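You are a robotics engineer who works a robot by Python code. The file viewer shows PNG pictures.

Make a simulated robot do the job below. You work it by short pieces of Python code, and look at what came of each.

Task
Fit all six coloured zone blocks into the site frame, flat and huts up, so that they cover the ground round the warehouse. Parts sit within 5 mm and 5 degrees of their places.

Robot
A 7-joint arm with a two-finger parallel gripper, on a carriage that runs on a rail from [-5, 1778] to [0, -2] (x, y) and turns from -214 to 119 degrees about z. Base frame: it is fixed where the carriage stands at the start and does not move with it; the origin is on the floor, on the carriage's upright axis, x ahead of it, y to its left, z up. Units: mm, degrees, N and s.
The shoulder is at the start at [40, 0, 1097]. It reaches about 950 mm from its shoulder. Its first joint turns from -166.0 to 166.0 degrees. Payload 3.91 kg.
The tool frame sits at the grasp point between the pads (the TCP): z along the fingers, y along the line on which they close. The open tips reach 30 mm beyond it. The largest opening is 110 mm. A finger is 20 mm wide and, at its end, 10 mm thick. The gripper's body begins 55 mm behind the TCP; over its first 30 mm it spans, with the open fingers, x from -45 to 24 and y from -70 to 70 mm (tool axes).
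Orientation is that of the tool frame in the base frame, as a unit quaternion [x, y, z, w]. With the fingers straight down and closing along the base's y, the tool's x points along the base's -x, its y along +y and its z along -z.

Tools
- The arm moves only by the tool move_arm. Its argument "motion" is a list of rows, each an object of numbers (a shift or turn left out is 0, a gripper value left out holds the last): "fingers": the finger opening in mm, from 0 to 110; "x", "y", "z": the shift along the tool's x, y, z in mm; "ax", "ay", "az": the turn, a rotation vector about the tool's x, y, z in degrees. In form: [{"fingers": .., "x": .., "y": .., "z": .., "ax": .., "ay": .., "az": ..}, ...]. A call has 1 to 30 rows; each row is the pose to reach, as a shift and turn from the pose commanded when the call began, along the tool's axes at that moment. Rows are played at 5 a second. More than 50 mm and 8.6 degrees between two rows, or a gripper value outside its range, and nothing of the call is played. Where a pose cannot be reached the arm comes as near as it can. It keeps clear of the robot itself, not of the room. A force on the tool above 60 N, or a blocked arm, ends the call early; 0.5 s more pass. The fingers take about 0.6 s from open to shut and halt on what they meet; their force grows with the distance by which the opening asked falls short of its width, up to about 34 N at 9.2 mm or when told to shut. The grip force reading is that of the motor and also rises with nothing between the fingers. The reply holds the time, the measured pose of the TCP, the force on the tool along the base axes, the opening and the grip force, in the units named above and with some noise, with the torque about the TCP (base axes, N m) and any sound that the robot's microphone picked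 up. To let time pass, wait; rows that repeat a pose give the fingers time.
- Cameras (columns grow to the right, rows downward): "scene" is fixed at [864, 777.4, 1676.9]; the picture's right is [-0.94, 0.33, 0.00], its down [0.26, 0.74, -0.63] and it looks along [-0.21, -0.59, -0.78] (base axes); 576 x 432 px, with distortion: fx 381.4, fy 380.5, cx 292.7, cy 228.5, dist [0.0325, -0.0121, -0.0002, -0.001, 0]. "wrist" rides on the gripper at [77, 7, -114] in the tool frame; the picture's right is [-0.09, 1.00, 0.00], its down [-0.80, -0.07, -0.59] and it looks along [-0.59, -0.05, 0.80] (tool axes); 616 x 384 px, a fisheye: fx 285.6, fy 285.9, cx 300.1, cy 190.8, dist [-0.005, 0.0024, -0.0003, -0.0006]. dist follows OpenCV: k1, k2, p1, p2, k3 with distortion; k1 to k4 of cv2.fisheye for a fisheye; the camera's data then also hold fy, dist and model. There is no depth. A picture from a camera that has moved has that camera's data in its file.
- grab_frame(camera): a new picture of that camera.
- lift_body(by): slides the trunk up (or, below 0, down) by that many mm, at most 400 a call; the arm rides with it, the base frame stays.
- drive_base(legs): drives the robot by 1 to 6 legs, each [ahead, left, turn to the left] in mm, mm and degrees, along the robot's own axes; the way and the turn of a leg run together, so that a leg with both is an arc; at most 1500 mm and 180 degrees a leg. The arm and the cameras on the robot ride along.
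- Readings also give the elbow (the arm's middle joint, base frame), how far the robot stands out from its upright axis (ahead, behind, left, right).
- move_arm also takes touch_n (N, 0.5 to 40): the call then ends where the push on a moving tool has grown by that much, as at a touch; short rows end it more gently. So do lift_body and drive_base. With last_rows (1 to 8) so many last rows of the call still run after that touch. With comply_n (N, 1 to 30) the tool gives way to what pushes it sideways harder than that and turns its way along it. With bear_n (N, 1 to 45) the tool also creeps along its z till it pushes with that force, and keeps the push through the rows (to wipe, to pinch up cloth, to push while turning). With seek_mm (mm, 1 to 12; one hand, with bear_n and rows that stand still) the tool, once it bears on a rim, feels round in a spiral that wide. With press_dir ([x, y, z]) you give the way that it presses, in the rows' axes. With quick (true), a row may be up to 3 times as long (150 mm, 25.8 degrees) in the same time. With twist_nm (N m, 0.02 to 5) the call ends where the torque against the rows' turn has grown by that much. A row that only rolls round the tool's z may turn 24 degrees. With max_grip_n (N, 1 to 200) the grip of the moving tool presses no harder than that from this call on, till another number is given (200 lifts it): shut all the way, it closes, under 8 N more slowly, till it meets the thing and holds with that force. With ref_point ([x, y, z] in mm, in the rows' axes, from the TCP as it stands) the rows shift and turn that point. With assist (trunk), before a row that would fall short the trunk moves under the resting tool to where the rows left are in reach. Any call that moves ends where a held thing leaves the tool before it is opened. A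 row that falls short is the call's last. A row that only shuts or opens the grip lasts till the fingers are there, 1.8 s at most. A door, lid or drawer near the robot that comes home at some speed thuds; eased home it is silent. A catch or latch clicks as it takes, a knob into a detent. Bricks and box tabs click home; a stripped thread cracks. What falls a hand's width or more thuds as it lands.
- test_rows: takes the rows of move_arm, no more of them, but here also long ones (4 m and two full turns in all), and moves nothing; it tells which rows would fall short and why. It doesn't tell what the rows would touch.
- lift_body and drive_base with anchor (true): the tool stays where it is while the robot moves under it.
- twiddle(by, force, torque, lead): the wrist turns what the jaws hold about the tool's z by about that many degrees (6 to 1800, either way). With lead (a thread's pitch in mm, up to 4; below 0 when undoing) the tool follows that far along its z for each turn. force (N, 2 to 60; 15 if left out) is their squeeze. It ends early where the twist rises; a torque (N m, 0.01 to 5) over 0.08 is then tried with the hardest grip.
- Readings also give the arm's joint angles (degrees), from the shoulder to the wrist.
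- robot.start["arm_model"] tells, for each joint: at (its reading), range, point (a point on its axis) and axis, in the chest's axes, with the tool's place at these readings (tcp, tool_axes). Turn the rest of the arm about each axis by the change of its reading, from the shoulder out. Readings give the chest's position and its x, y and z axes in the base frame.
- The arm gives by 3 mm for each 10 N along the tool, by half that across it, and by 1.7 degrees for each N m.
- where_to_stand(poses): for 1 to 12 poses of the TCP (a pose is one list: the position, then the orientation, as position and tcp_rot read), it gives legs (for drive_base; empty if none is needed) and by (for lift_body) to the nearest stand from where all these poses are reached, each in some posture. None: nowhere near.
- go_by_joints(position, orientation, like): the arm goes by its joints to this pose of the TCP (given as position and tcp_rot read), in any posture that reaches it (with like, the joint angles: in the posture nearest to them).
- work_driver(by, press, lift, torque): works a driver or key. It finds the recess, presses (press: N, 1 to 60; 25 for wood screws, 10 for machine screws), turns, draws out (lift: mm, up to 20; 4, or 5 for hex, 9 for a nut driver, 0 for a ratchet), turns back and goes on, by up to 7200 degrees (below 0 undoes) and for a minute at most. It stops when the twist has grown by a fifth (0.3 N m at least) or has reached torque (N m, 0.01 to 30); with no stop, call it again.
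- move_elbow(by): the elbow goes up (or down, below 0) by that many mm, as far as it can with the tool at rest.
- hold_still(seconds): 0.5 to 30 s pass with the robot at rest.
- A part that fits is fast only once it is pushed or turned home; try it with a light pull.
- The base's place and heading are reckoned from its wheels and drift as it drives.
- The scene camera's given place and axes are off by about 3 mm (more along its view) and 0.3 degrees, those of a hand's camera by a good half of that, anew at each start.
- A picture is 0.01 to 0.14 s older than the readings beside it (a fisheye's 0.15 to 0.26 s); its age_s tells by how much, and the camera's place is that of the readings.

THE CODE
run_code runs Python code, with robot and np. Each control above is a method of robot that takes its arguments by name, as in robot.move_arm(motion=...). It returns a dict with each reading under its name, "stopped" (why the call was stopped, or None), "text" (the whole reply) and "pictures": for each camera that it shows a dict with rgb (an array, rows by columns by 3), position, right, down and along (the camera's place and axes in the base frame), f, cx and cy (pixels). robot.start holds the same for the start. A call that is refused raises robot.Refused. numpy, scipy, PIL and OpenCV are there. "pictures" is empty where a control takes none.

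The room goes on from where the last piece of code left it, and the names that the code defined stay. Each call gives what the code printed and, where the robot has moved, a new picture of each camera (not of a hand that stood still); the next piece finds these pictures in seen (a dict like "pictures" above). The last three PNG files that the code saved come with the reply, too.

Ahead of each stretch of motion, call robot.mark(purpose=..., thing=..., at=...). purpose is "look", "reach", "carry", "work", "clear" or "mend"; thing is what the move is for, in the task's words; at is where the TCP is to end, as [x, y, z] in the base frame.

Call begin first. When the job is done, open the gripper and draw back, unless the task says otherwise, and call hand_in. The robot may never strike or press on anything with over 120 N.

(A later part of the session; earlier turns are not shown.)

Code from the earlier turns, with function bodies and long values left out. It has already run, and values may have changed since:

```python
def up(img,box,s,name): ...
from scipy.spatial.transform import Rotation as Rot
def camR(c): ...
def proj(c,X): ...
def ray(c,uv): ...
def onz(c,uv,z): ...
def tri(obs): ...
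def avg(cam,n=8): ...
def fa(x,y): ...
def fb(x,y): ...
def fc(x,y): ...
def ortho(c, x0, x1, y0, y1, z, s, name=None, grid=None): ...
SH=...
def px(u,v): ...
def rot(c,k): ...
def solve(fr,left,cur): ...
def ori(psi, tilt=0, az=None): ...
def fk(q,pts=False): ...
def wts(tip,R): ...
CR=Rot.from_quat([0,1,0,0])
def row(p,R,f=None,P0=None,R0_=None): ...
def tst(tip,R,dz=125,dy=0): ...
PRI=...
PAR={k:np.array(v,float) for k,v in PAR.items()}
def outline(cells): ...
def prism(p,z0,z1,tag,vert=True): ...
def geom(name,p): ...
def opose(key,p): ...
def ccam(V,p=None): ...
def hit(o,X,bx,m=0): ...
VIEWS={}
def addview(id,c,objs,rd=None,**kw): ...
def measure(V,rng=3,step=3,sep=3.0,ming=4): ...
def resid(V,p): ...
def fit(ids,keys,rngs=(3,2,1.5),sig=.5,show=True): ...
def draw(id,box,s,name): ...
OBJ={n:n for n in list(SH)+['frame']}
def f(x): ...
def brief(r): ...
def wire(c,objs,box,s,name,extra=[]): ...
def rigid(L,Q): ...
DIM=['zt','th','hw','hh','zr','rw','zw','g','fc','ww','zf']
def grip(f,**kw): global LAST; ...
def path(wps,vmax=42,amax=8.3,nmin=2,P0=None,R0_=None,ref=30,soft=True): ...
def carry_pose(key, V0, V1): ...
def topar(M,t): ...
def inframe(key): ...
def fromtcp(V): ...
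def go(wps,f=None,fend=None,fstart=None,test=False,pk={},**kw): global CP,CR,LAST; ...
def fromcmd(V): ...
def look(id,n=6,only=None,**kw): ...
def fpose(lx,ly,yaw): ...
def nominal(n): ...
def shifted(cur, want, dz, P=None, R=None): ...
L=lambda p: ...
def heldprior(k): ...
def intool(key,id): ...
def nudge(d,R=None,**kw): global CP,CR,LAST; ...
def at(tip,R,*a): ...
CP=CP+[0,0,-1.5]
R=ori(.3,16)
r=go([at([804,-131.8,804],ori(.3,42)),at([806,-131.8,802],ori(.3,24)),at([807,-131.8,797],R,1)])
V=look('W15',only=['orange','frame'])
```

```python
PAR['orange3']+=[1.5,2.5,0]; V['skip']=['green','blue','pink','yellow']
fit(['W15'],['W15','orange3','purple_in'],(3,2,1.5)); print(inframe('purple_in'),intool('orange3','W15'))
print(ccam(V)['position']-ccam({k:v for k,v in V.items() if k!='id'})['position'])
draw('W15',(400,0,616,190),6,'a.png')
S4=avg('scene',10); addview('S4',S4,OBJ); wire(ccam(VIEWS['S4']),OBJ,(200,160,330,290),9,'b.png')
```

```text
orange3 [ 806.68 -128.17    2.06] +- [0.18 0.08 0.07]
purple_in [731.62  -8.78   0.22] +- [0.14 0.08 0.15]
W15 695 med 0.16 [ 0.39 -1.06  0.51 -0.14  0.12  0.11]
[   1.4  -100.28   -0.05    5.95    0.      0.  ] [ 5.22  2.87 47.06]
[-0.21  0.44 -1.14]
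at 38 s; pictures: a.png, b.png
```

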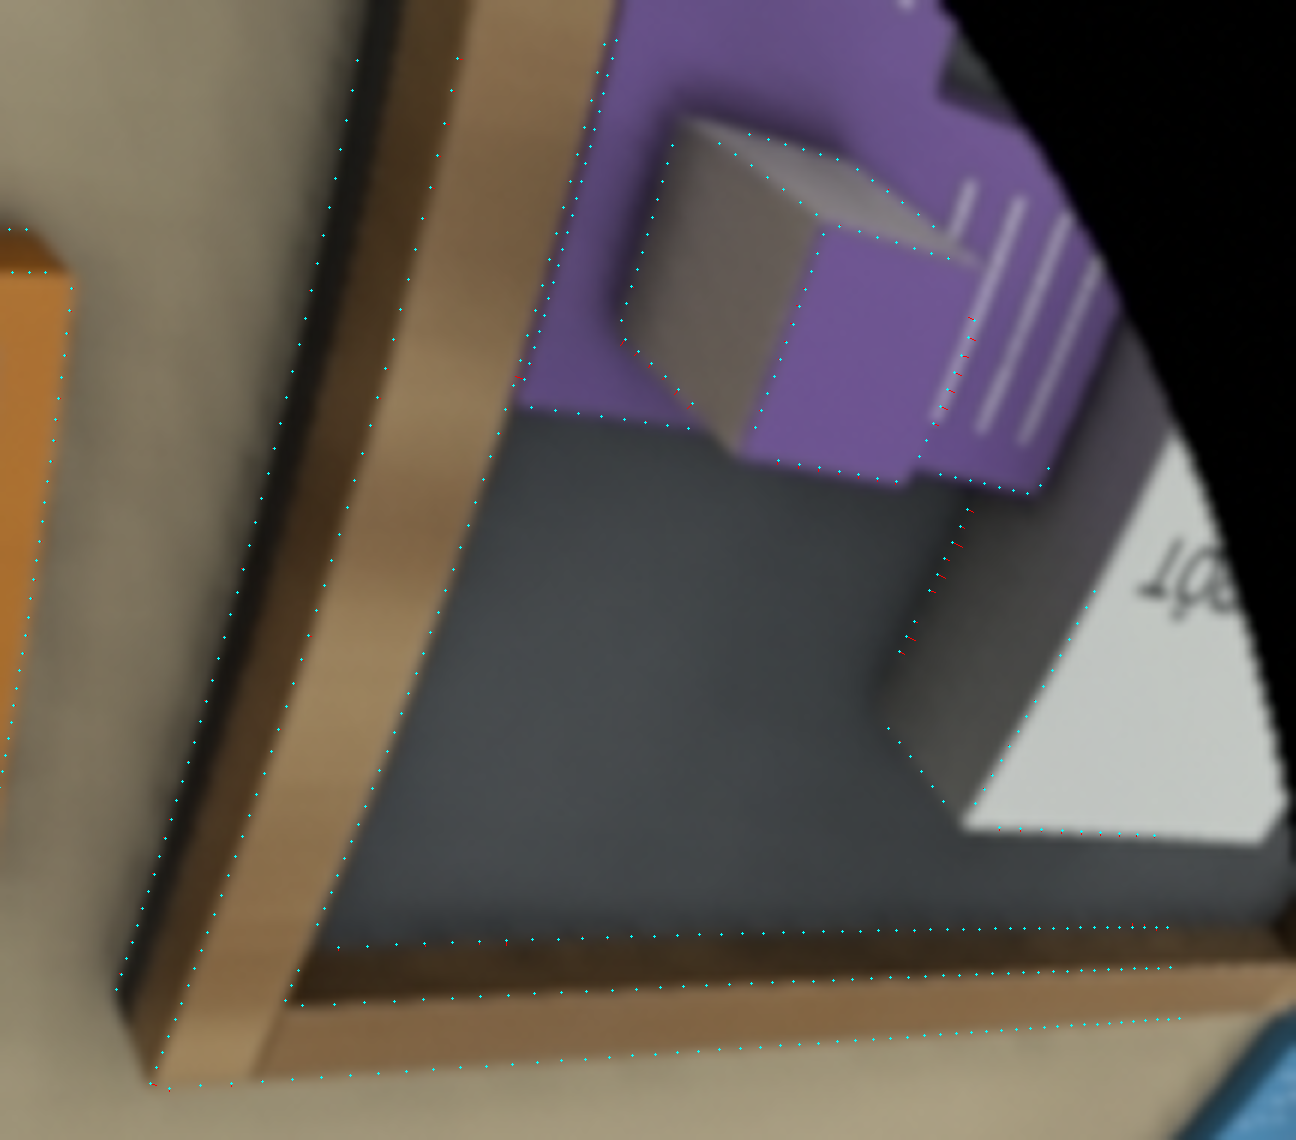

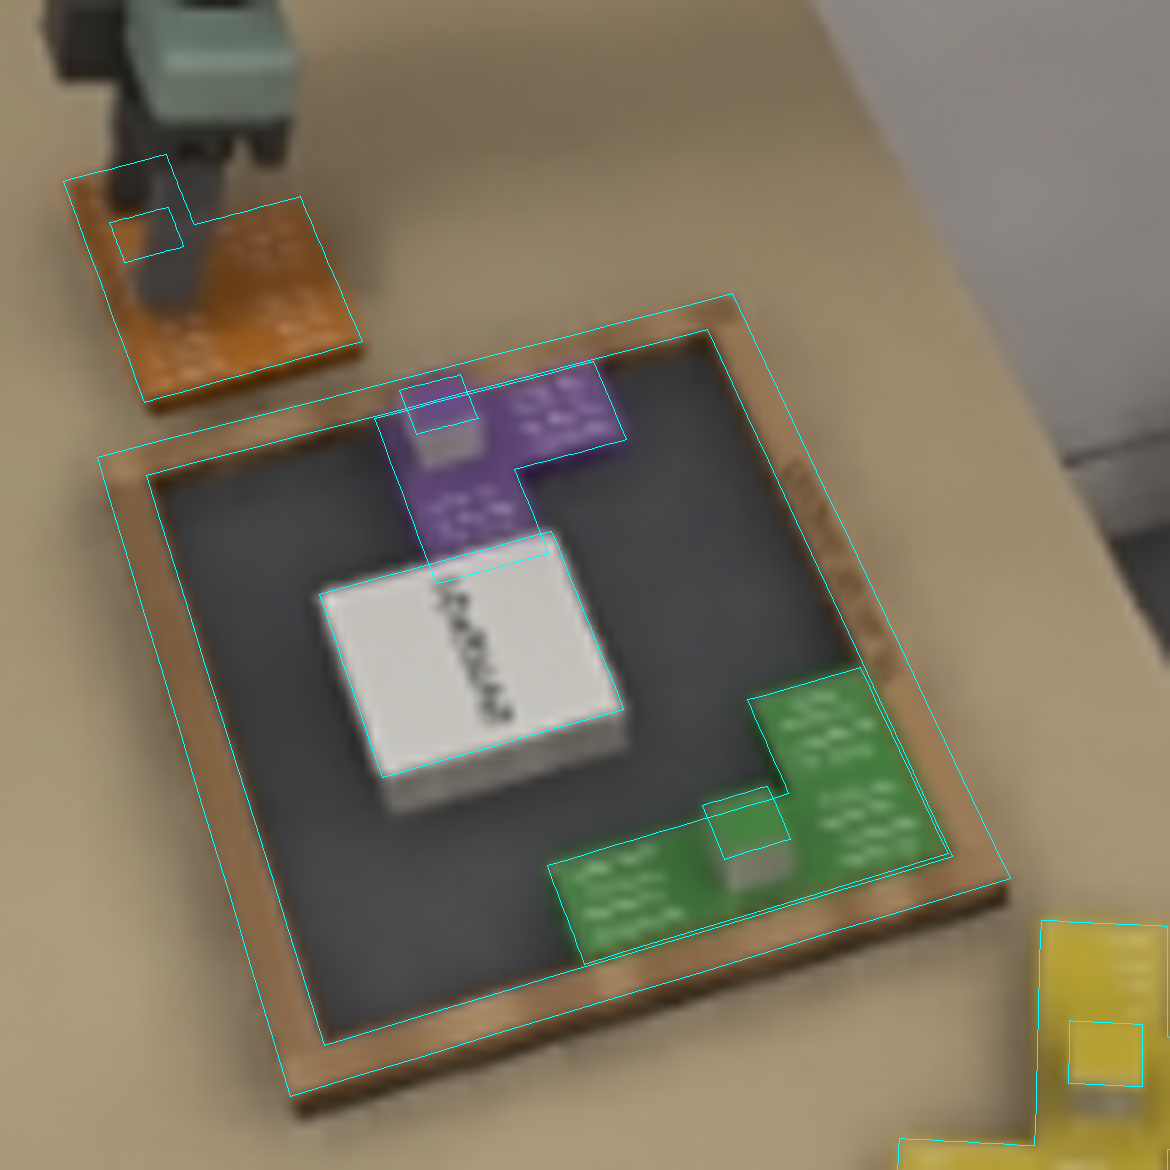

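```python
r=go([at([807.5,-128.9,794.3],ori(2.1,16))],fend=0,pk=dict(soft=False))
assert r and not r['stopped'] and 19<r['grip_width']<23
PAR['orange4']=PAR['orange3'].copy(); OBJ['orange']='orange4'; V=look('W16',only=['orange','frame','purple']); PAR['W16']=PAR['W15'].copy()
fit(['W16'],['W16','orange4'],(3,2,1.5)); print(intool('orange4','W16'))
p,R=shifted(PAR['orange4'],fpose(*(nominal('orange')+[.2,.2,0])),0)
robot.mark(purpose='carry',thing='orange zone block',at=L(p+[0,0,6]))
r=go([(CP+[0,2,46],CR,2),(CP+[0,70,56],CR),(p+[0,-15,50],R),(p+[0,0,33],R,2)])
r=robot.hold_still(seconds=.5); LAST=r; brief(r)
def heldlook(id,name,k0,v0,only,keys=(),**kw):
    k=name+'_'+id; OBJ[name]=k; V=look(id,only=only,**kw); PAR[k]=carry_pose(k0,VIEWS[v0],V)
    fit([id],[id],(4,3,2),show=False); fit([id],[id]+list(keys),(2,1.5)); PAR[k]=carry_pose(k0,VIEWS[v0],V); print('held in frame',inframe(k))
    print('cam shift',ccam(V)['position']-ccam({a:v for a,v in V.items() if a!='id'})['position'])
    V2=dict(V); V2['skip']=[n for n in OBJ if n!=name]; measure(V2,2); print('held resid',np.median(np.abs(np.concatenate(resid(V2,PAR)))))
    for a in keys: print(a,inframe(a)[:3])
    return V
V=heldlook('W17','orange','orange4','W16',['frame','green','purple'],['green_in','purple_in']); wire(ccam(V),OBJ,(20,0,500,230),3,'a.png')
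```

```text
4 rows
t 39.2 stop None pos [799.3, -129.0, 822.7] dpos [ 0.06  0.2  -0.44] drot [-0.07 -0.1   0.09] F [0.0, -0.9, -0.8] Tq [-0.01, -0.03, 0.02] w 21.0 33.9 q [5.5, 66.2, -14.3, 43.2, 19.7, 56.5, -20.6] chest [-0.3, -0.5, 977.5]
  > joints allow a turn about the tool's z of: [200.0, -170.0]
orange4 [ 806.51 -128.24    2.06] +- [0.1  0.08 0.06]
W16 695 med 0.16 [ 0.42 -0.76  1.14  0.12  0.06  0.12]
[ 5.13 -0.05 43.4 ]
14 rows
t 42.3 stop None pos [802.6, 149.2, 855.8] dpos [ 0.22 -2.12 -0.34] drot [-0.08 -0.21  0.27] F [-0.2, 0.1, -0.8] Tq [0.0, 0.0, -0.01] w 21.0 34.4 q [-17.4, 66.5, -17.4, 37.7, 14.3, 61.3, 6.7] chest [-0.3, -0.5, 977.5]
  > joints allow a turn about the tool's z of: [170.0, -190.0]
t 42.8 stop None pos [802.6, 149.1, 855.6] dpos [ 0.22 -2.22 -0.54] drot [-0.08 -0.21  0.27] F [-0.6, 1.0, -0.8] Tq [-0.03, 0.04, 0.0] w 21.0 34.0 q [-17.4, 66.5, -17.4, 37.6, 14.3, 61.3, 6.7] chest [-0.3, -0.5, 977.5]
  > mean force: [0.32, 0.05, -0.59]
green_in [ 688.95  191.82 -180.07] +- [0.13 0.33 0.33]
purple_in [731.25  -9.99   0.16] +- [0.13 0.16 0.21]
W17 461 med 0.11 [ 0.07 -1.28 -0.04  0.05  0.17 -0.07]
held in frame [79.16 59.51  0.31 33.43 -0.12 -0.09]
cam shift [-0.8   0.15 -0.99]
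held resid 0.3990226835012438
green_in [-40.35 100.51 179.67]
purple_in [   1.03 -101.48   -0.1 ]
at 43 s; pictures: scene, wrist, a.png
```

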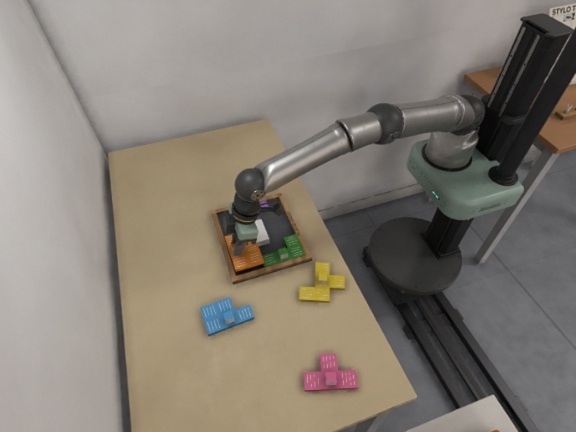

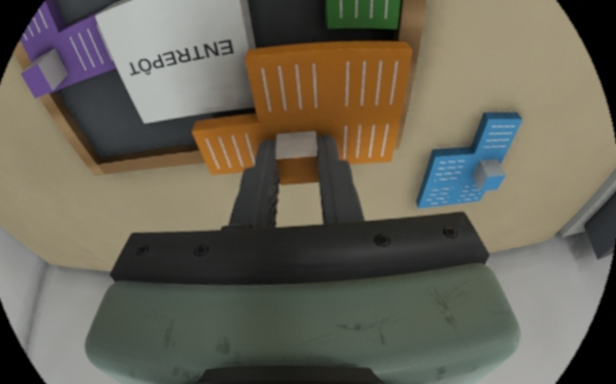

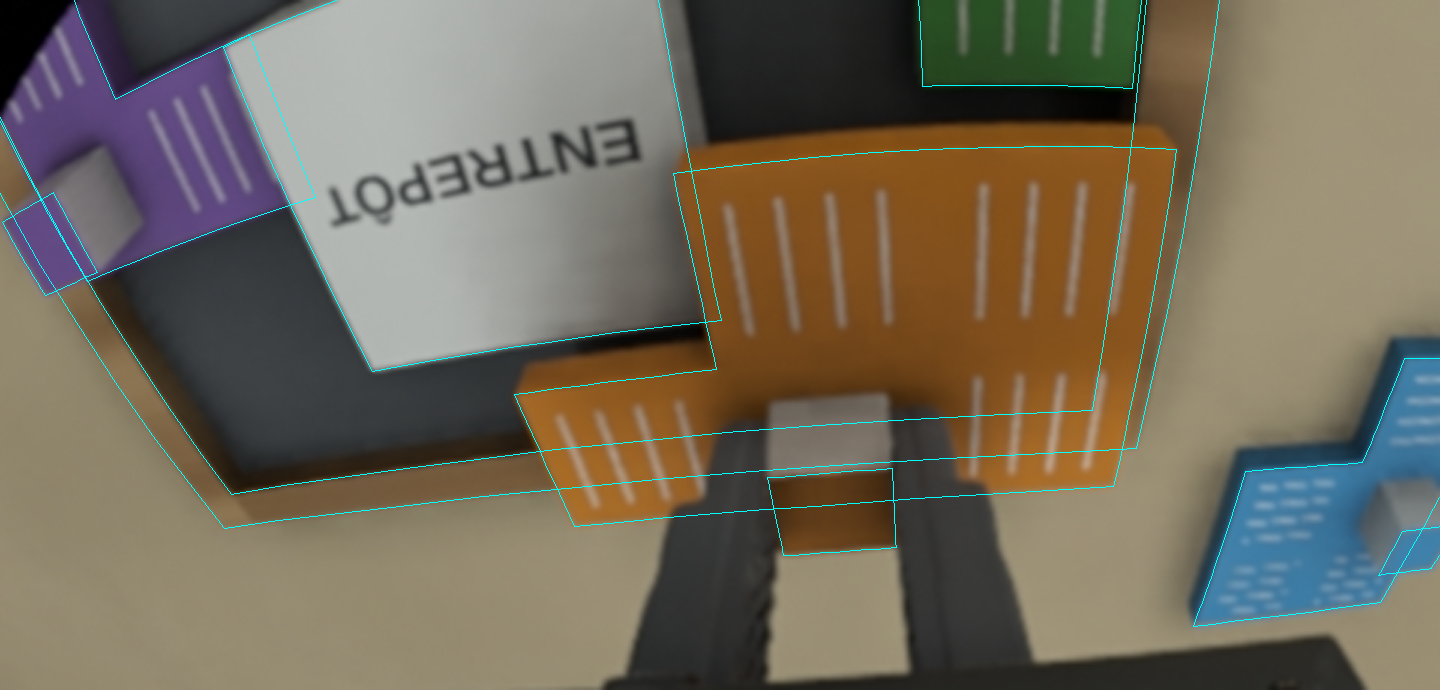

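```python
V['skip']=['pink','yellow']; q=PAR['orange_W17']; PRI['orange_W17']=(q.copy(),[.5,.5,.5,.3,.5,.5])
VIEWS['W6']['objs']['green']='green0_in'; PAR['green0_in']=PAR['green_in'].copy()
fit(['W6'],['green0_in'],(2,1.5),show=False); fit(['W17'],['blue'],(3,2),show=False)
ALLV=['S0','W0','W4','W5','W6','W9','W12','W15','W16','W17']
for i in ALLV[1:]: PRI[i]=([0]*6,[.7]*3+[.12]*3)
fit(ALLV,list(SH)+['frame','green4','green_h','green_in','green0_in','purple_in','purple_h','orange3','orange4','orange_W17','he','sc']+ALLV+DIM,(2,1.5))
PAR['tmp']=carry_pose('orange4',VIEWS['W16'],V)
print(inframe('orange_W17'),inframe('tmp'),inframe('purple_in'),inframe('green_in'))
draw('W17',(20,0,540,230),2.8,'a.png')
```

```text
blue [876.49 325.28   3.11] +- [0.51 0.43 0.14]
orange [ 944.32 -138.97   15.83] +- [0.46 0.51 0.19]
pink [696.19 546.99 -17.17] +- [0.91 0.72 0.46]
yellow [615.37 301.98 -23.02] +- [0.65 0.61 0.43]
purple [ 655.89 -161.27  -31.55] +- [0.94 1.13 1.74]
green [ 638.84 -347.3    14.89] +- [0.75 0.6  0.27]
frame [730.01  91.1    0.18] +- [0.32 0.31 0.07]
green4 [ 597.98 -424.96    9.36] +- [0.87 0.83 0.16]
green_h [ 690.58  189.1  -179.44  800.18   -0.03   -0.09] +- [0.36 0.34 0.12 0.35 0.12 0.13]
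green_in [ 689.15  191.29 -180.1 ] +- [0.36 0.46 0.34]
green0_in [ 689.38  191.01 -179.5 ] +- [0.36 0.33 0.1 ]
purple_in [731.28  -9.91   0.12] +- [0.32 0.33 0.12]
purple_h [732.   -11.05   0.18 811.81  -0.24  -0.09] +- [0.35 0.37 0.14 0.48 0.13 0.15]
orange3 [ 806.44 -128.63    1.99] +- [0.39 0.36 0.09]
orange4 [ 806.32 -128.72    1.99] +- [0.39 0.36 0.09]
orange_W17 [808.64 150.87   0.42 811.88  -0.28   0.05] +- [0.33 0.34 0.1  0.28 0.11 0.14]
he [ 0.67 -2.02 -2.42 -0.01  0.22 -0.02] +- [0.36 0.37 0.37 0.05 0.06 0.06]
sc [-1.14  2.44  0.09  0.09 -0.05  0.24] +- [2.06 1.86 1.65 0.09 0.11 0.1 ]
zt [778.37] +- [0.31]
th [9.27] +- [0.04]
hw [10.69] +- [0.02]
hh [20.07] +- [0.04]
zr [15.3] +- [0.07]
rw [13.88] +- [0.03]
zw [27.47] +- [0.1]
g [0.51] +- [0.03]
fc [0.75] +- [0.09]
ww [39.61] +- [0.05]
zf [6.34] +- [0.08]
S0 268 med 0.09 
W0 240 med 0.15 [ 0.09 -0.12  0.13  0.09 -0.03  0.01]
W4 188 med 0.18 [-0.   -0.18  0.25 -0.01  0.02  0.01]
W5 565 med 0.11 [ 0.16  0.88 -0.51 -0.02 -0.02 -0.07]
W6 607 med 0.13 [-0.45  0.68 -0.73 -0.04 -0.02 -0.13]
W9 480 med 0.12 [-0.29 -0.01 -0.25  0.1  -0.12  0.02]
W12 241 med 0.11 [ 0.61  0.41 -0.59  0.11  0.03  0.06]
W15 660 med 0.13 [ 0.04 -0.98  0.3  -0.28  0.08  0.12]
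W16 659 med 0.14 [ 0.05 -0.55  0.97  0.01  0.03  0.1 ]
W17 870 med 0.13 [-0.11 -0.48  0.23  0.03  0.1  -0.14]
[78.82 59.52  0.24 33.51 -0.28  0.06] [79.11 59.54  0.32 33.44 -0.18  0.01] [   0.95 -101.02   -0.06    6.34    0.      0.  ] [-40.54 100.32 179.72   6.34   0.     0.  ]
at 43 s; pictures: a.png
```

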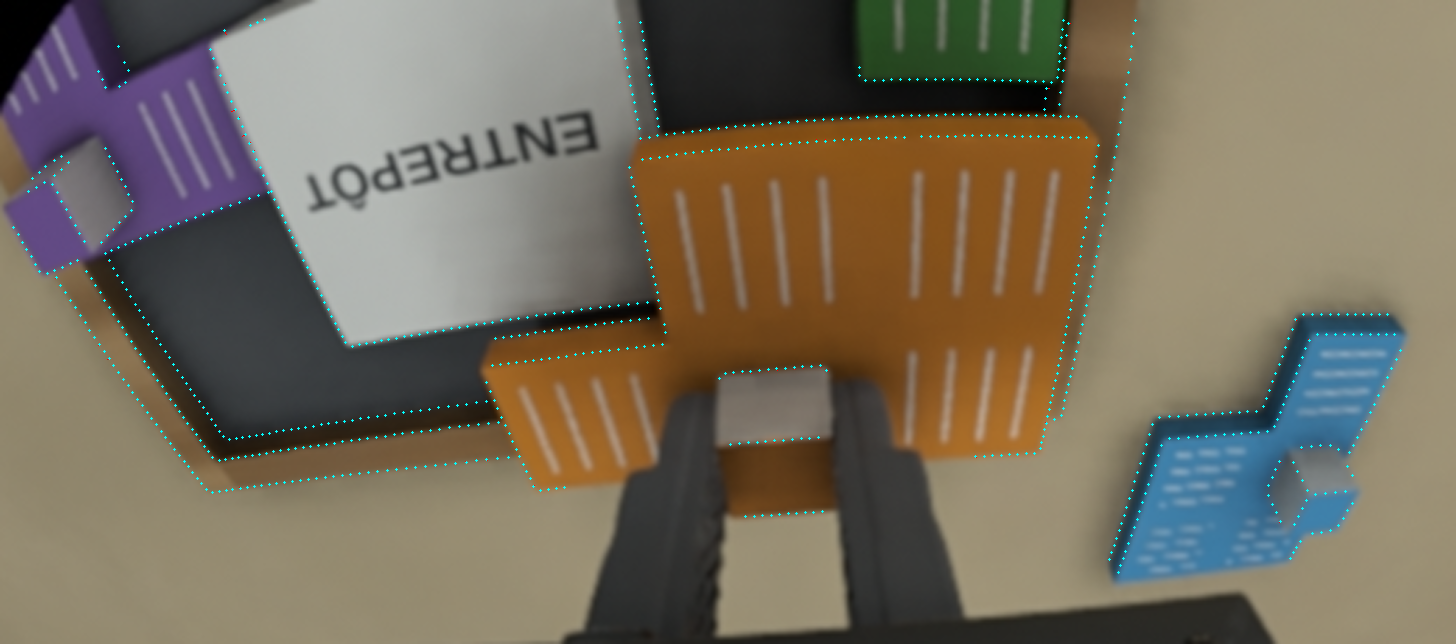

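```python
p,R=shifted(PAR['orange_W17'][:3],fpose(80.2,60.3,0),0)
r=go([(p+[0,0,-3],R,1),(p+[0,0,-15],R,1.5)],touch_n=4,pk=dict(soft=False))
V=heldlook('W18','orange','orange_W17','W17',['frame','green','purple','blue']); wire(ccam(V),OBJ,(20,0,500,230),3,'a.png')
```

```text
4 rows
t 44.2 stop None pos [804.6, 152.1, 840.7] dpos [ 0.84 -0.03 -0.44] drot [-0.13 -0.21  0.04] F [0.2, -0.1, -0.5] Tq [0.0, 0.01, -0.04] w 21.0 34.0 q [-17.5, 67.7, -17.4, 37.6, 14.3, 60.2, 7.4] chest [-0.3, -0.5, 977.5]
  > joints allow a turn about the tool's z of: [170.0, -190.0]
W18 648 med 0.12 [ 0.9  -0.38 -0.26  0.06 -0.04 -0.07]
held in frame [80.02 61.49 -0.27 18.87 -0.31  0.08]
cam shift [-0.36  0.93 -0.12]
held resid 0.17145534604788032
at 44 s; pictures: scene, wrist, a.png
```

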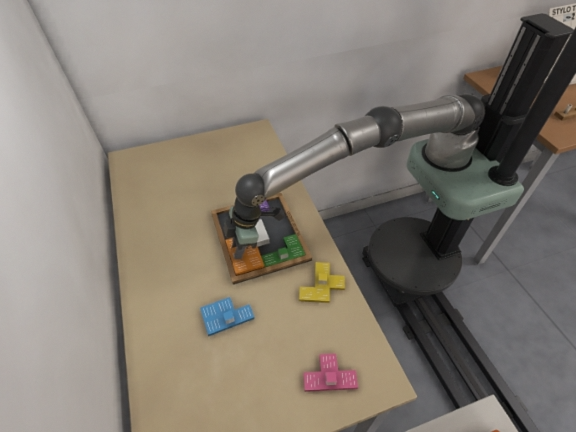

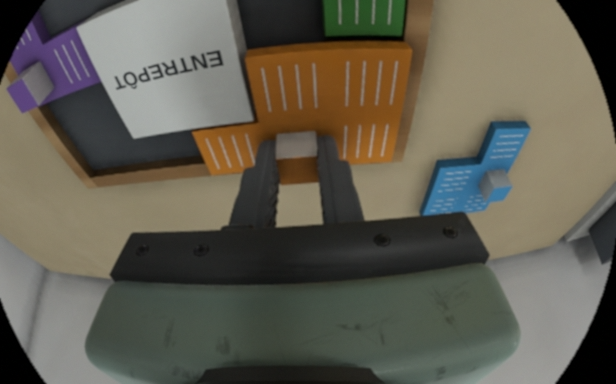

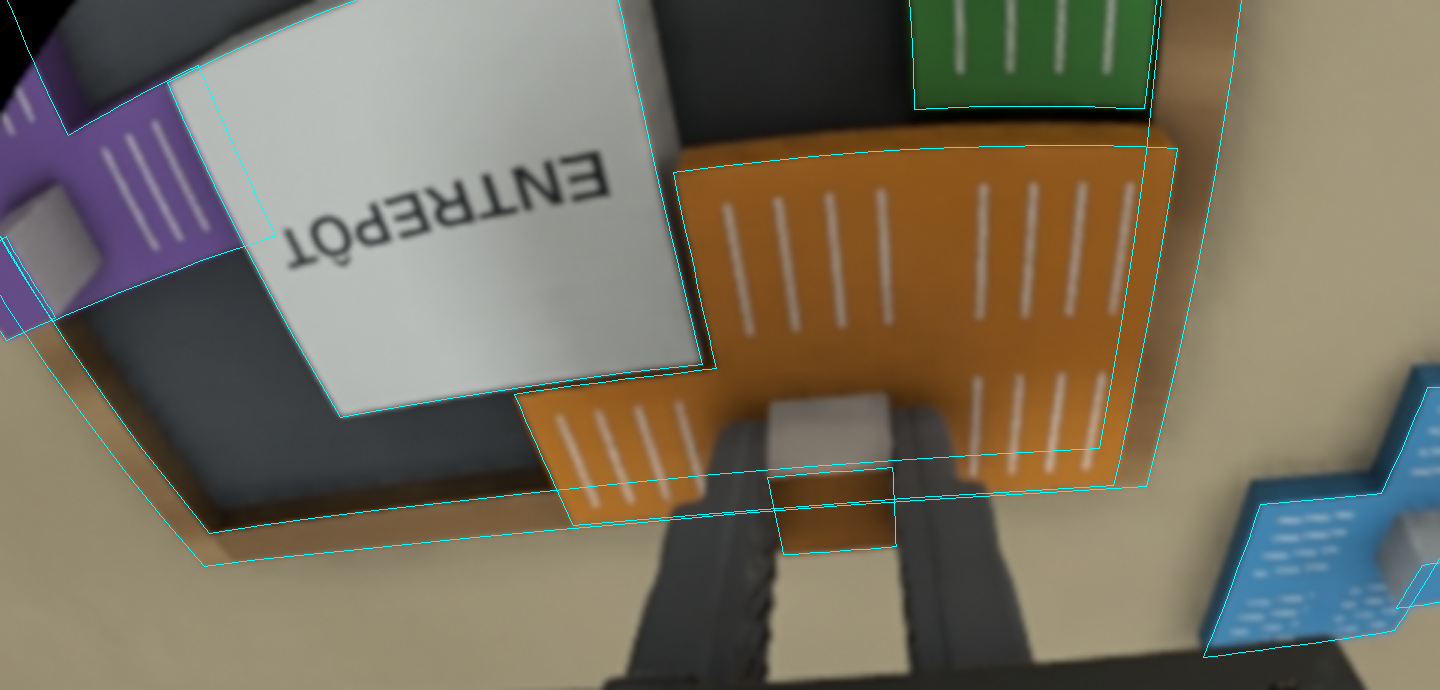

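```python
p,R=shifted(PAR['orange_W18'][:3],fpose(80.1,60.1,-.05),0); dz=6.3-inframe('orange_W18')[3]
r=go([(p+[0,0,-1],R,1),(p+[0,0,dz+3],R,1.7),(p+[.6,.6,dz-.2],R,1)],touch_n=5)
V=heldlook('W19','orange','orange_W17','W17',['frame','green','purple','blue']); wire(ccam(V),OBJ,(20,0,500,230),3,'a.png')
```

```text
7 rows
t 45.9 stop None pos [803.6, 150.6, 828.6] dpos [-0.84 -0.72  0.24] drot [-0.03 -0.1  -0.05] F [-1.8, 0.8, 1.4] Tq [0.11, 0.03, 0.12] w 21.0 33.5 q [-17.3, 68.7, -17.1, 37.6, 14.4, 59.2, 7.2] chest [-0.5, -0.6, 977.5]
  > joints allow a turn about the tool's z of: [170.0, -190.0]
W19 694 med 0.12 [ 1.34 -0.43 -0.61  0.02 -0.14  0.13]
held in frame [80.05 60.81 -0.28  6.53 -0.19  0.09]
cam shift [-0.64  1.39  0.07]
held resid 0.32198294624683554
at 46 s; pictures: scene, wrist, a.png
```

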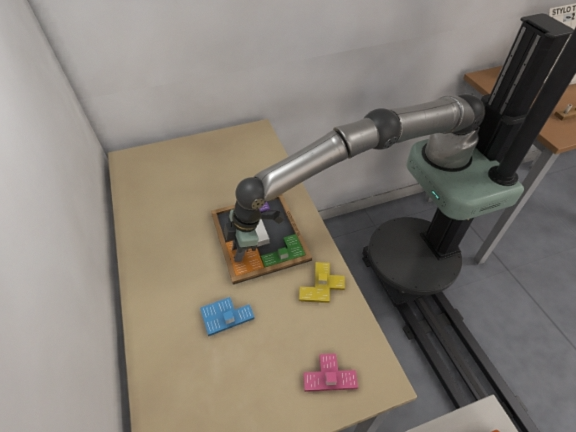

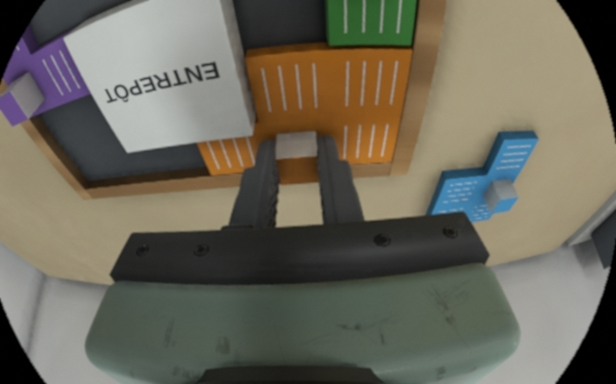

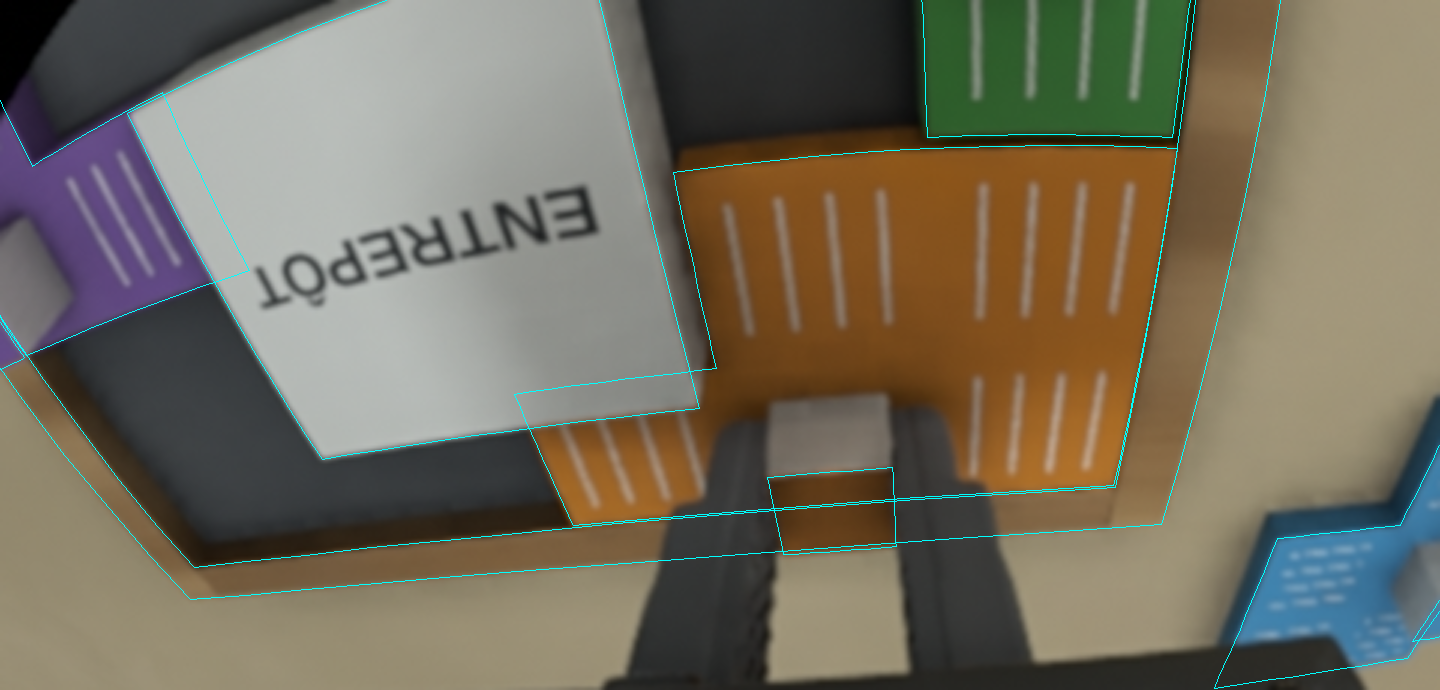

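```python
PAR['orange_in']=PAR['orange_W19'][:3].copy(); OBJ['orange']='orange_in'
robot.mark(purpose='clear',thing='orange zone block',at=L(CP+[0,0,42]))
go([(CP+[0,0,42],CR,2)],fstart=40,pk=dict(soft=False))
g=PAR['blue']; R=ori(g[2],32)
robot.mark(purpose='reach',thing='blue zone block',at=L(at([g[0],g[1],797],R)[0]))
b0=np.array(LAST['robot x, y, heading'])
r=robot.drive_base(legs=[[-.7,245,0]]); LAST=r; print(r['text'])
b1=np.array(r['robot x, y, heading']); Rz=Rot.from_euler('z',b1[2]-b0[2],degrees=True)
CP=Rz.apply(CP-[*b0[:2],0])+[*b1[:2],0]; CR=Rz*CR; brief(r)
V=look('W20'); wire(ccam(V),OBJ,(0,0,616,230),2.4,'a.png')
```

```text
5 rows
t 47.6 stop None pos [803.5, 151.1, 870.3] dpos [-0.94 -0.22 -0.06] drot [-0.03 -0.1  -0.05] F [-0.7, 0.9, -0.4] Tq [-0.03, -0.02, 0.03] w 40.0 0.0 q [-16.9, 66.7, -17.1, 34.7, 13.9, 63.9, 7.5] chest [-0.3, -0.5, 977.4]
  > joints allow a turn about the tool's z of: [170.0, -190.0]
time_s: 49.5
position: [803.5, 390.9, 870.9]
tcp_rot: [-0.002, 0.99, 0.0, 0.14]
contact_force: [-0.6, 1.1, 0.1]
wrist_torque: [0.05, -0.03, 0.01]
grip_width: 40.0
grasp_force: 0.0
joint angles: [-16.9, 66.7, -17.1, 34.8, 13.9, 63.9, 7.5]
elbow: [393.7, 336.3, 1090.5]
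trunk travel left (down, up): [-422.0, 168.0]
robot x, y, heading: [-5.2, 236.6, 0.1]
stands out: [831.0, 209.0, 1748.0, 453.0]
chest position: [-1.4, 241.7, 977.5]
chest axes: [[1.0, 0.0001, 0.0], [-0.0001, 1.0, -0.0001], [0.0, 0.0001, 1.0]]
t 49.5 stop None pos [803.5, 390.9, 870.9] dpos [ 4.03 -0.52  0.54] drot [-0.03 -0.1  -0.15] F [-0.6, 1.1, 0.1] Tq [0.05, -0.03, 0.01] w 40.0 0.0 q [-16.9, 66.7, -17.1, 34.8, 13.9, 63.9, 7.5] chest [-1.4, 241.7, 977.5]
at 50 s; pictures: scene, wrist, a.png
```

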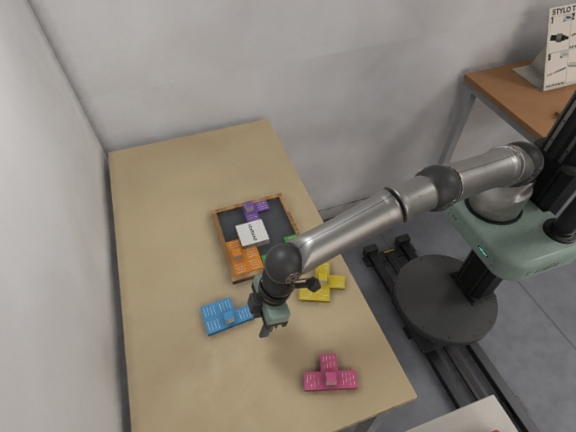

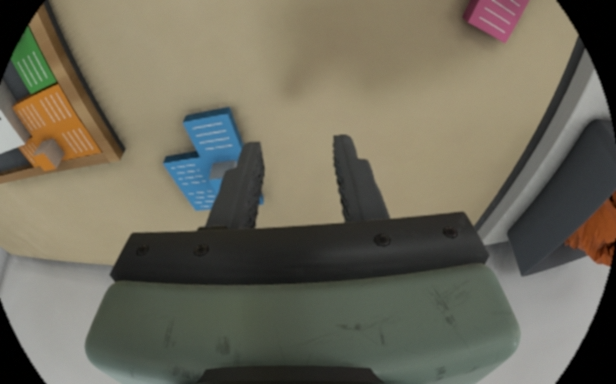

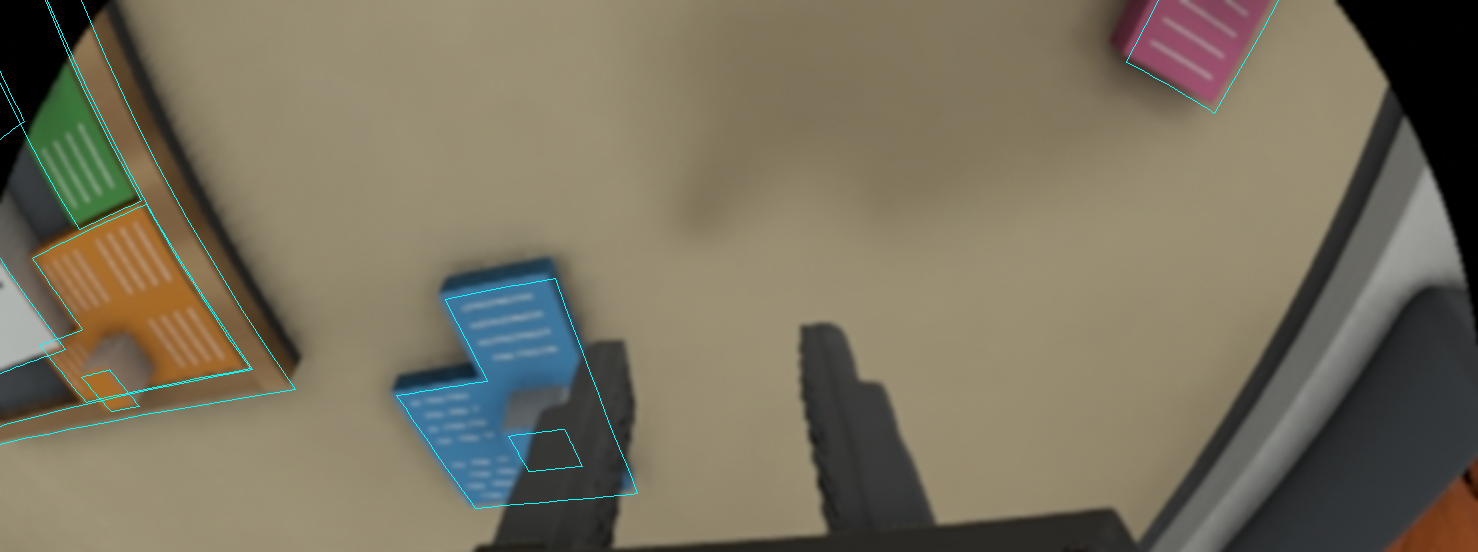

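```python
CP=VIEWS['W19']['CP']+[-1.1,242.2,42]; CR=VIEWS['W19']['CR']
V=look('W20',only=['frame','blue','green'])
def camshift(V): return ccam(V)['position']-ccam({a:v for a,v in V.items() if a!='id'})['position']
fit(['W20'],['W20'],(4,3,2)); print(camshift(V)+V['P']-V['CP'])
V['skip']=['yellow','purple']; fit(['W20'],['orange_in','pink'],(3,2)); print(inframe('orange_in'))
g=PAR['blue']; R=ori(g[2],32)
r=go([at([g[0]-12,g[1]+6,828],ori(g[2],31)),at([g[0]-6,g[1],818],R,1)],f=42)
V=look('W21',only=['blue']); fit(['W21'],['W21'],(4,3,2)); print(camshift(V)+V['P']-V['CP'],intool('blue','W21')); wire(ccam(V),OBJ,(100,0,500,230),3.6,'a.png')
```

```text
W20 330 med 0.13 [ 0.51  0.42 -0.69  0.15 -0.    0.01]
[-0.21 -0.14  0.9 ]
orange_in [810.63 151.39   0.34] +- [0.13 0.15 0.2 ]
pink [696.1  547.61 -16.82] +- [0.18 0.39 0.47]
W20 460 med 0.13 [ 0.51  0.42 -0.69  0.15 -0.    0.01]
[80.81 60.04  0.16  6.34  0.    0.  ]
6 rows
t 50.9 stop None pos [854.1, 321.4, 842.7] dpos [-0.52 -3.01 -0.74] drot [ 0.03 -0.16  0.11] F [-0.4, -0.1, 0.5] Tq [0.0, 0.0, 0.02] w 43.0 0.0 q [-11.4, 65.2, -14.0, 45.7, 15.4, 38.2, -3.6] chest [-0.5, 241.1, 977.2]
  > joints allow a turn about the tool's z of: [190.0, -190.0]
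W21 224 med 0.2 [ 1.21  0.43 -0.88  0.17  0.07  0.08]
[-0.77  0.43  0.6 ] [15.17 -1.13 67.46]
at 51 s; pictures: scene, wrist, a.png
```

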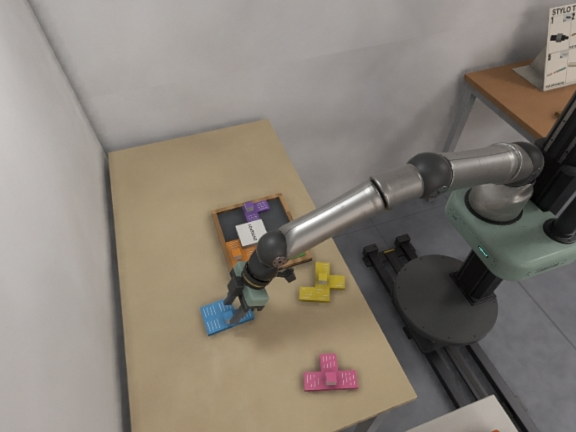

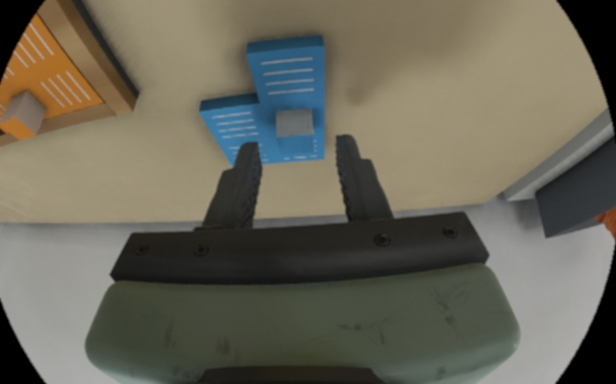

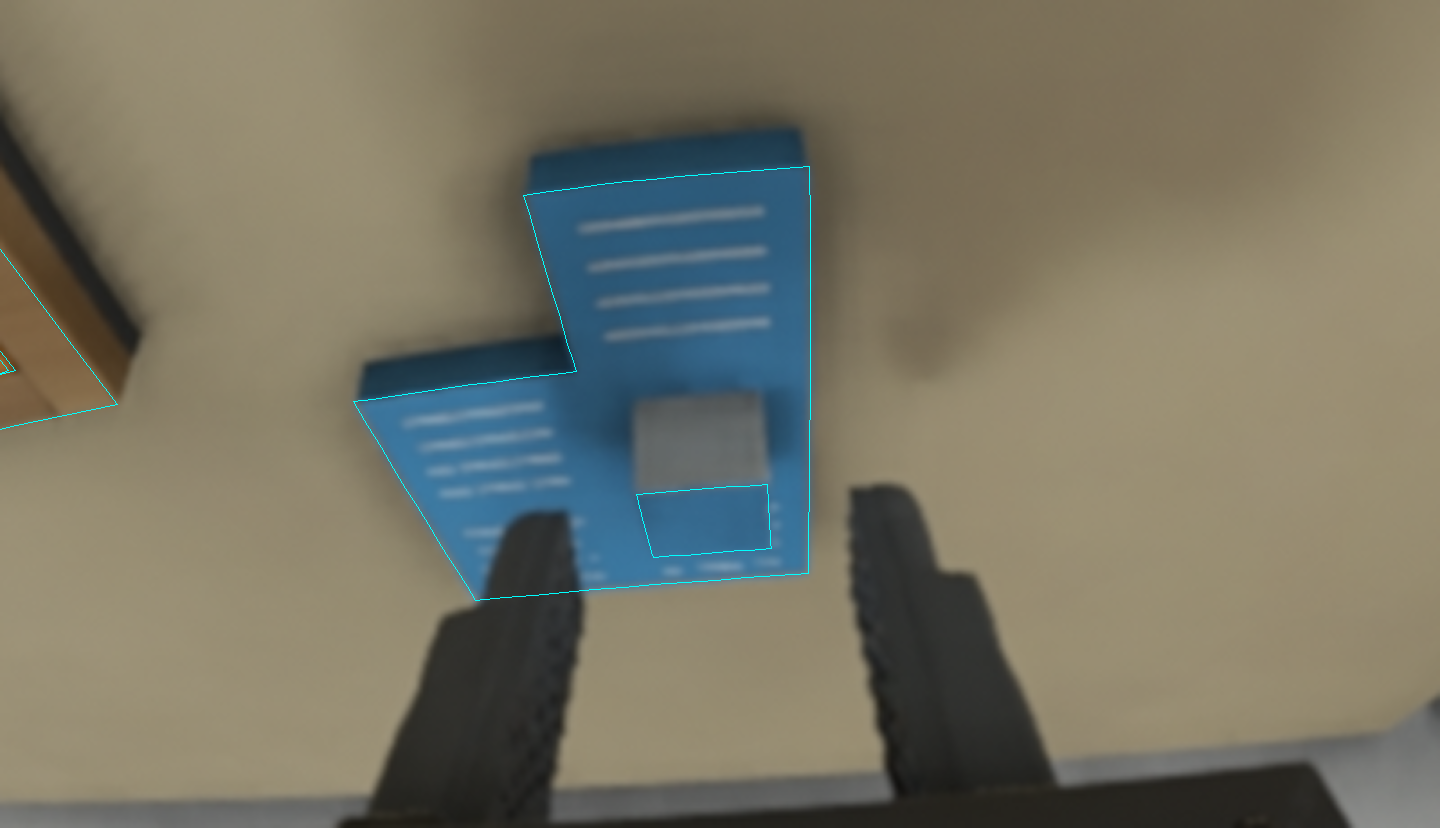

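```python
r=go([at([g[0]+2.5,g[1]-.3,796],R)],fend=0,pk=dict(soft=False))
assert r and not r['stopped'] and 19<r['grip_width']<23
PAR['blue2']=g.copy(); OBJ['blue']='blue2'; V=look('W22',only=['blue','frame']); PAR['W22']=PAR['W21'].copy(); fit(['W22'],['W22','blue2'],(3,2,1.5))
p,R=shifted(PAR['blue2'],[790,335,-30],0)
robot.mark(purpose='carry',thing='blue zone block',at=L(p))
r=go([(CP+[-6,1,11],Rot.from_euler('z',-2,degrees=True)*CR,.9),(p+[3,0,9],R),(p+[0,0,-1],R,1.1)])
OBJ['blue']='blue_h'; V=look('W23',only=['blue','frame']); PAR['blue_h']=carry_pose('blue2',VIEWS['W22'],V); print(PAR['blue_h']); wire(ccam(V),OBJ,(0,0,500,230),3,'a.png')
```

```text
4 rows
t 53.1 stop None pos [863.1, 319.8, 822.4] dpos [-0.02 -4.31  0.96] drot [-0.02 -0.05 -0.14] F [0.4, 0.4, 0.4] Tq [-0.02, 0.02, 0.02] w 21.3 33.8 q [-10.5, 69.1, -13.8, 41.2, 15.4, 38.7, -3.2] chest [-0.5, 241.0, 977.2]
  > joints allow a turn about the tool's z of: [190.0, -190.0]
blue2 [876.49 322.77   3.34] +- [0.28 0.17 0.11]
W22 269 med 0.15 [-0.68 -0.06 -0.25  0.15 -0.14 -0.08]
9 rows
t 55.2 stop None pos [780.4, 340.0, 821.7] dpos [ 0.83 -3.47  1.26] drot [-0.3  -0.02  0.12] F [0.3, 0.9, 2.8] Tq [-0.13, 0.06, 0.02] w 21.3 34.1 q [-31.6, 62.2, -36.8, 64.9, 14.2, 36.0, 39.2] chest [-0.6, 241.1, 977.2]
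  > joints allow a turn about the tool's z of: [150.0, -250.0]
[791.9  335.63 -29.8  777.85  -0.05  -0.22]
at 55 s; pictures: scene, wrist, a.png
```

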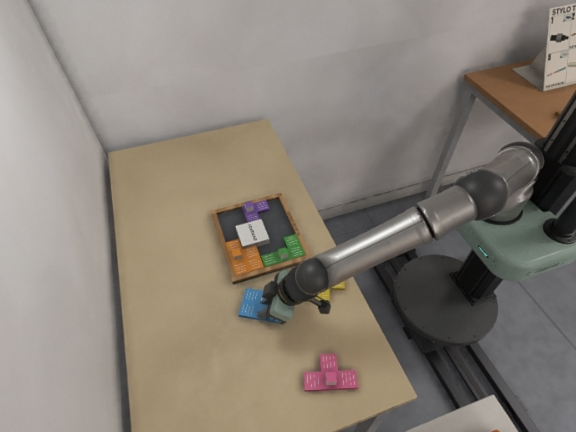

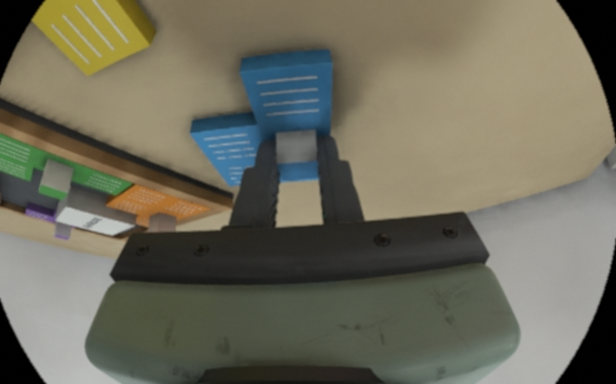

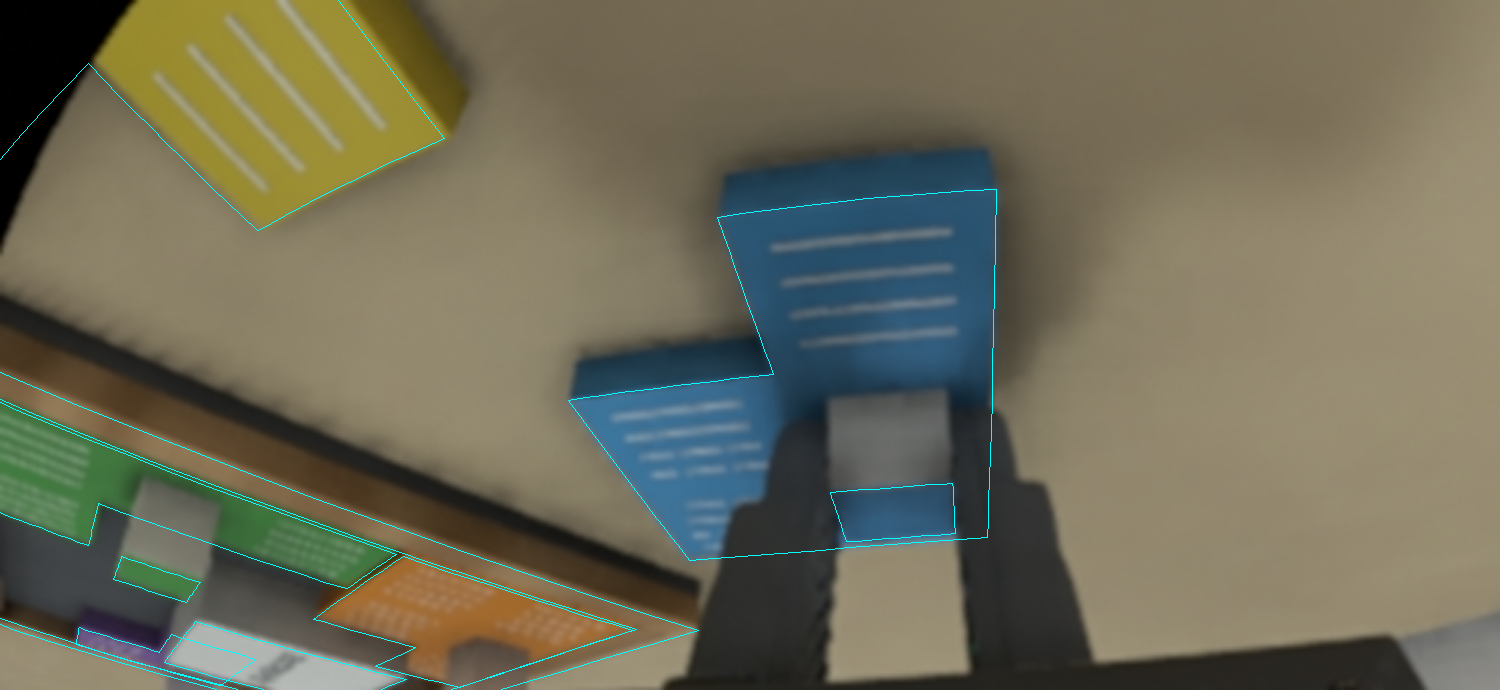

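```python
PAR['blue3']=np.array([791.3,335.3,-29.8]); OBJ['blue']='blue3'; g=PAR['blue3']
R=ori(g[2]+90,21)
robot.mark(purpose='reach',thing='blue zone block',at=L(at([g[0],g[1],795],R)[0]))
r=go([at([g[0],g[1],822],ori(-26,31),1.3),at([g[0],g[1],828],ori(15,25)),at([g[0]-1,g[1]-2,818],R)],fstart=44)
V=look('W24',only=['blue']); fit(['W24'],['blue3'],(4,3,2)); print(intool('blue3','W24')); wire(ccam(V),OBJ,(100,0,500,230),3.6,'a.png')
```

```text
16 rows
t 59.0 stop None pos [784.7, 321.3, 845.1] dpos [-0.26 -2.67 -0.91] drot [-0.17 -0.01 -0.05] F [0.5, -0.2, -0.5] Tq [0.02, 0.01, 0.0] w 43.9 0.1 q [3.4, 63.6, 12.7, 45.2, 7.3, 60.7, -61.9] chest [-0.5, 241.1, 977.2]
  > joints allow a turn about the tool's z of: [250.0, -120.0]
blue3 [790.61 336.13 -29.82] +- [0.04 0.03 0.05]
W24 270 med 0.13 [0. 0. 0. 0. 0. 0.]
[11.06  1.48 67.95]
at 59 s; pictures: scene, wrist, a.png
```

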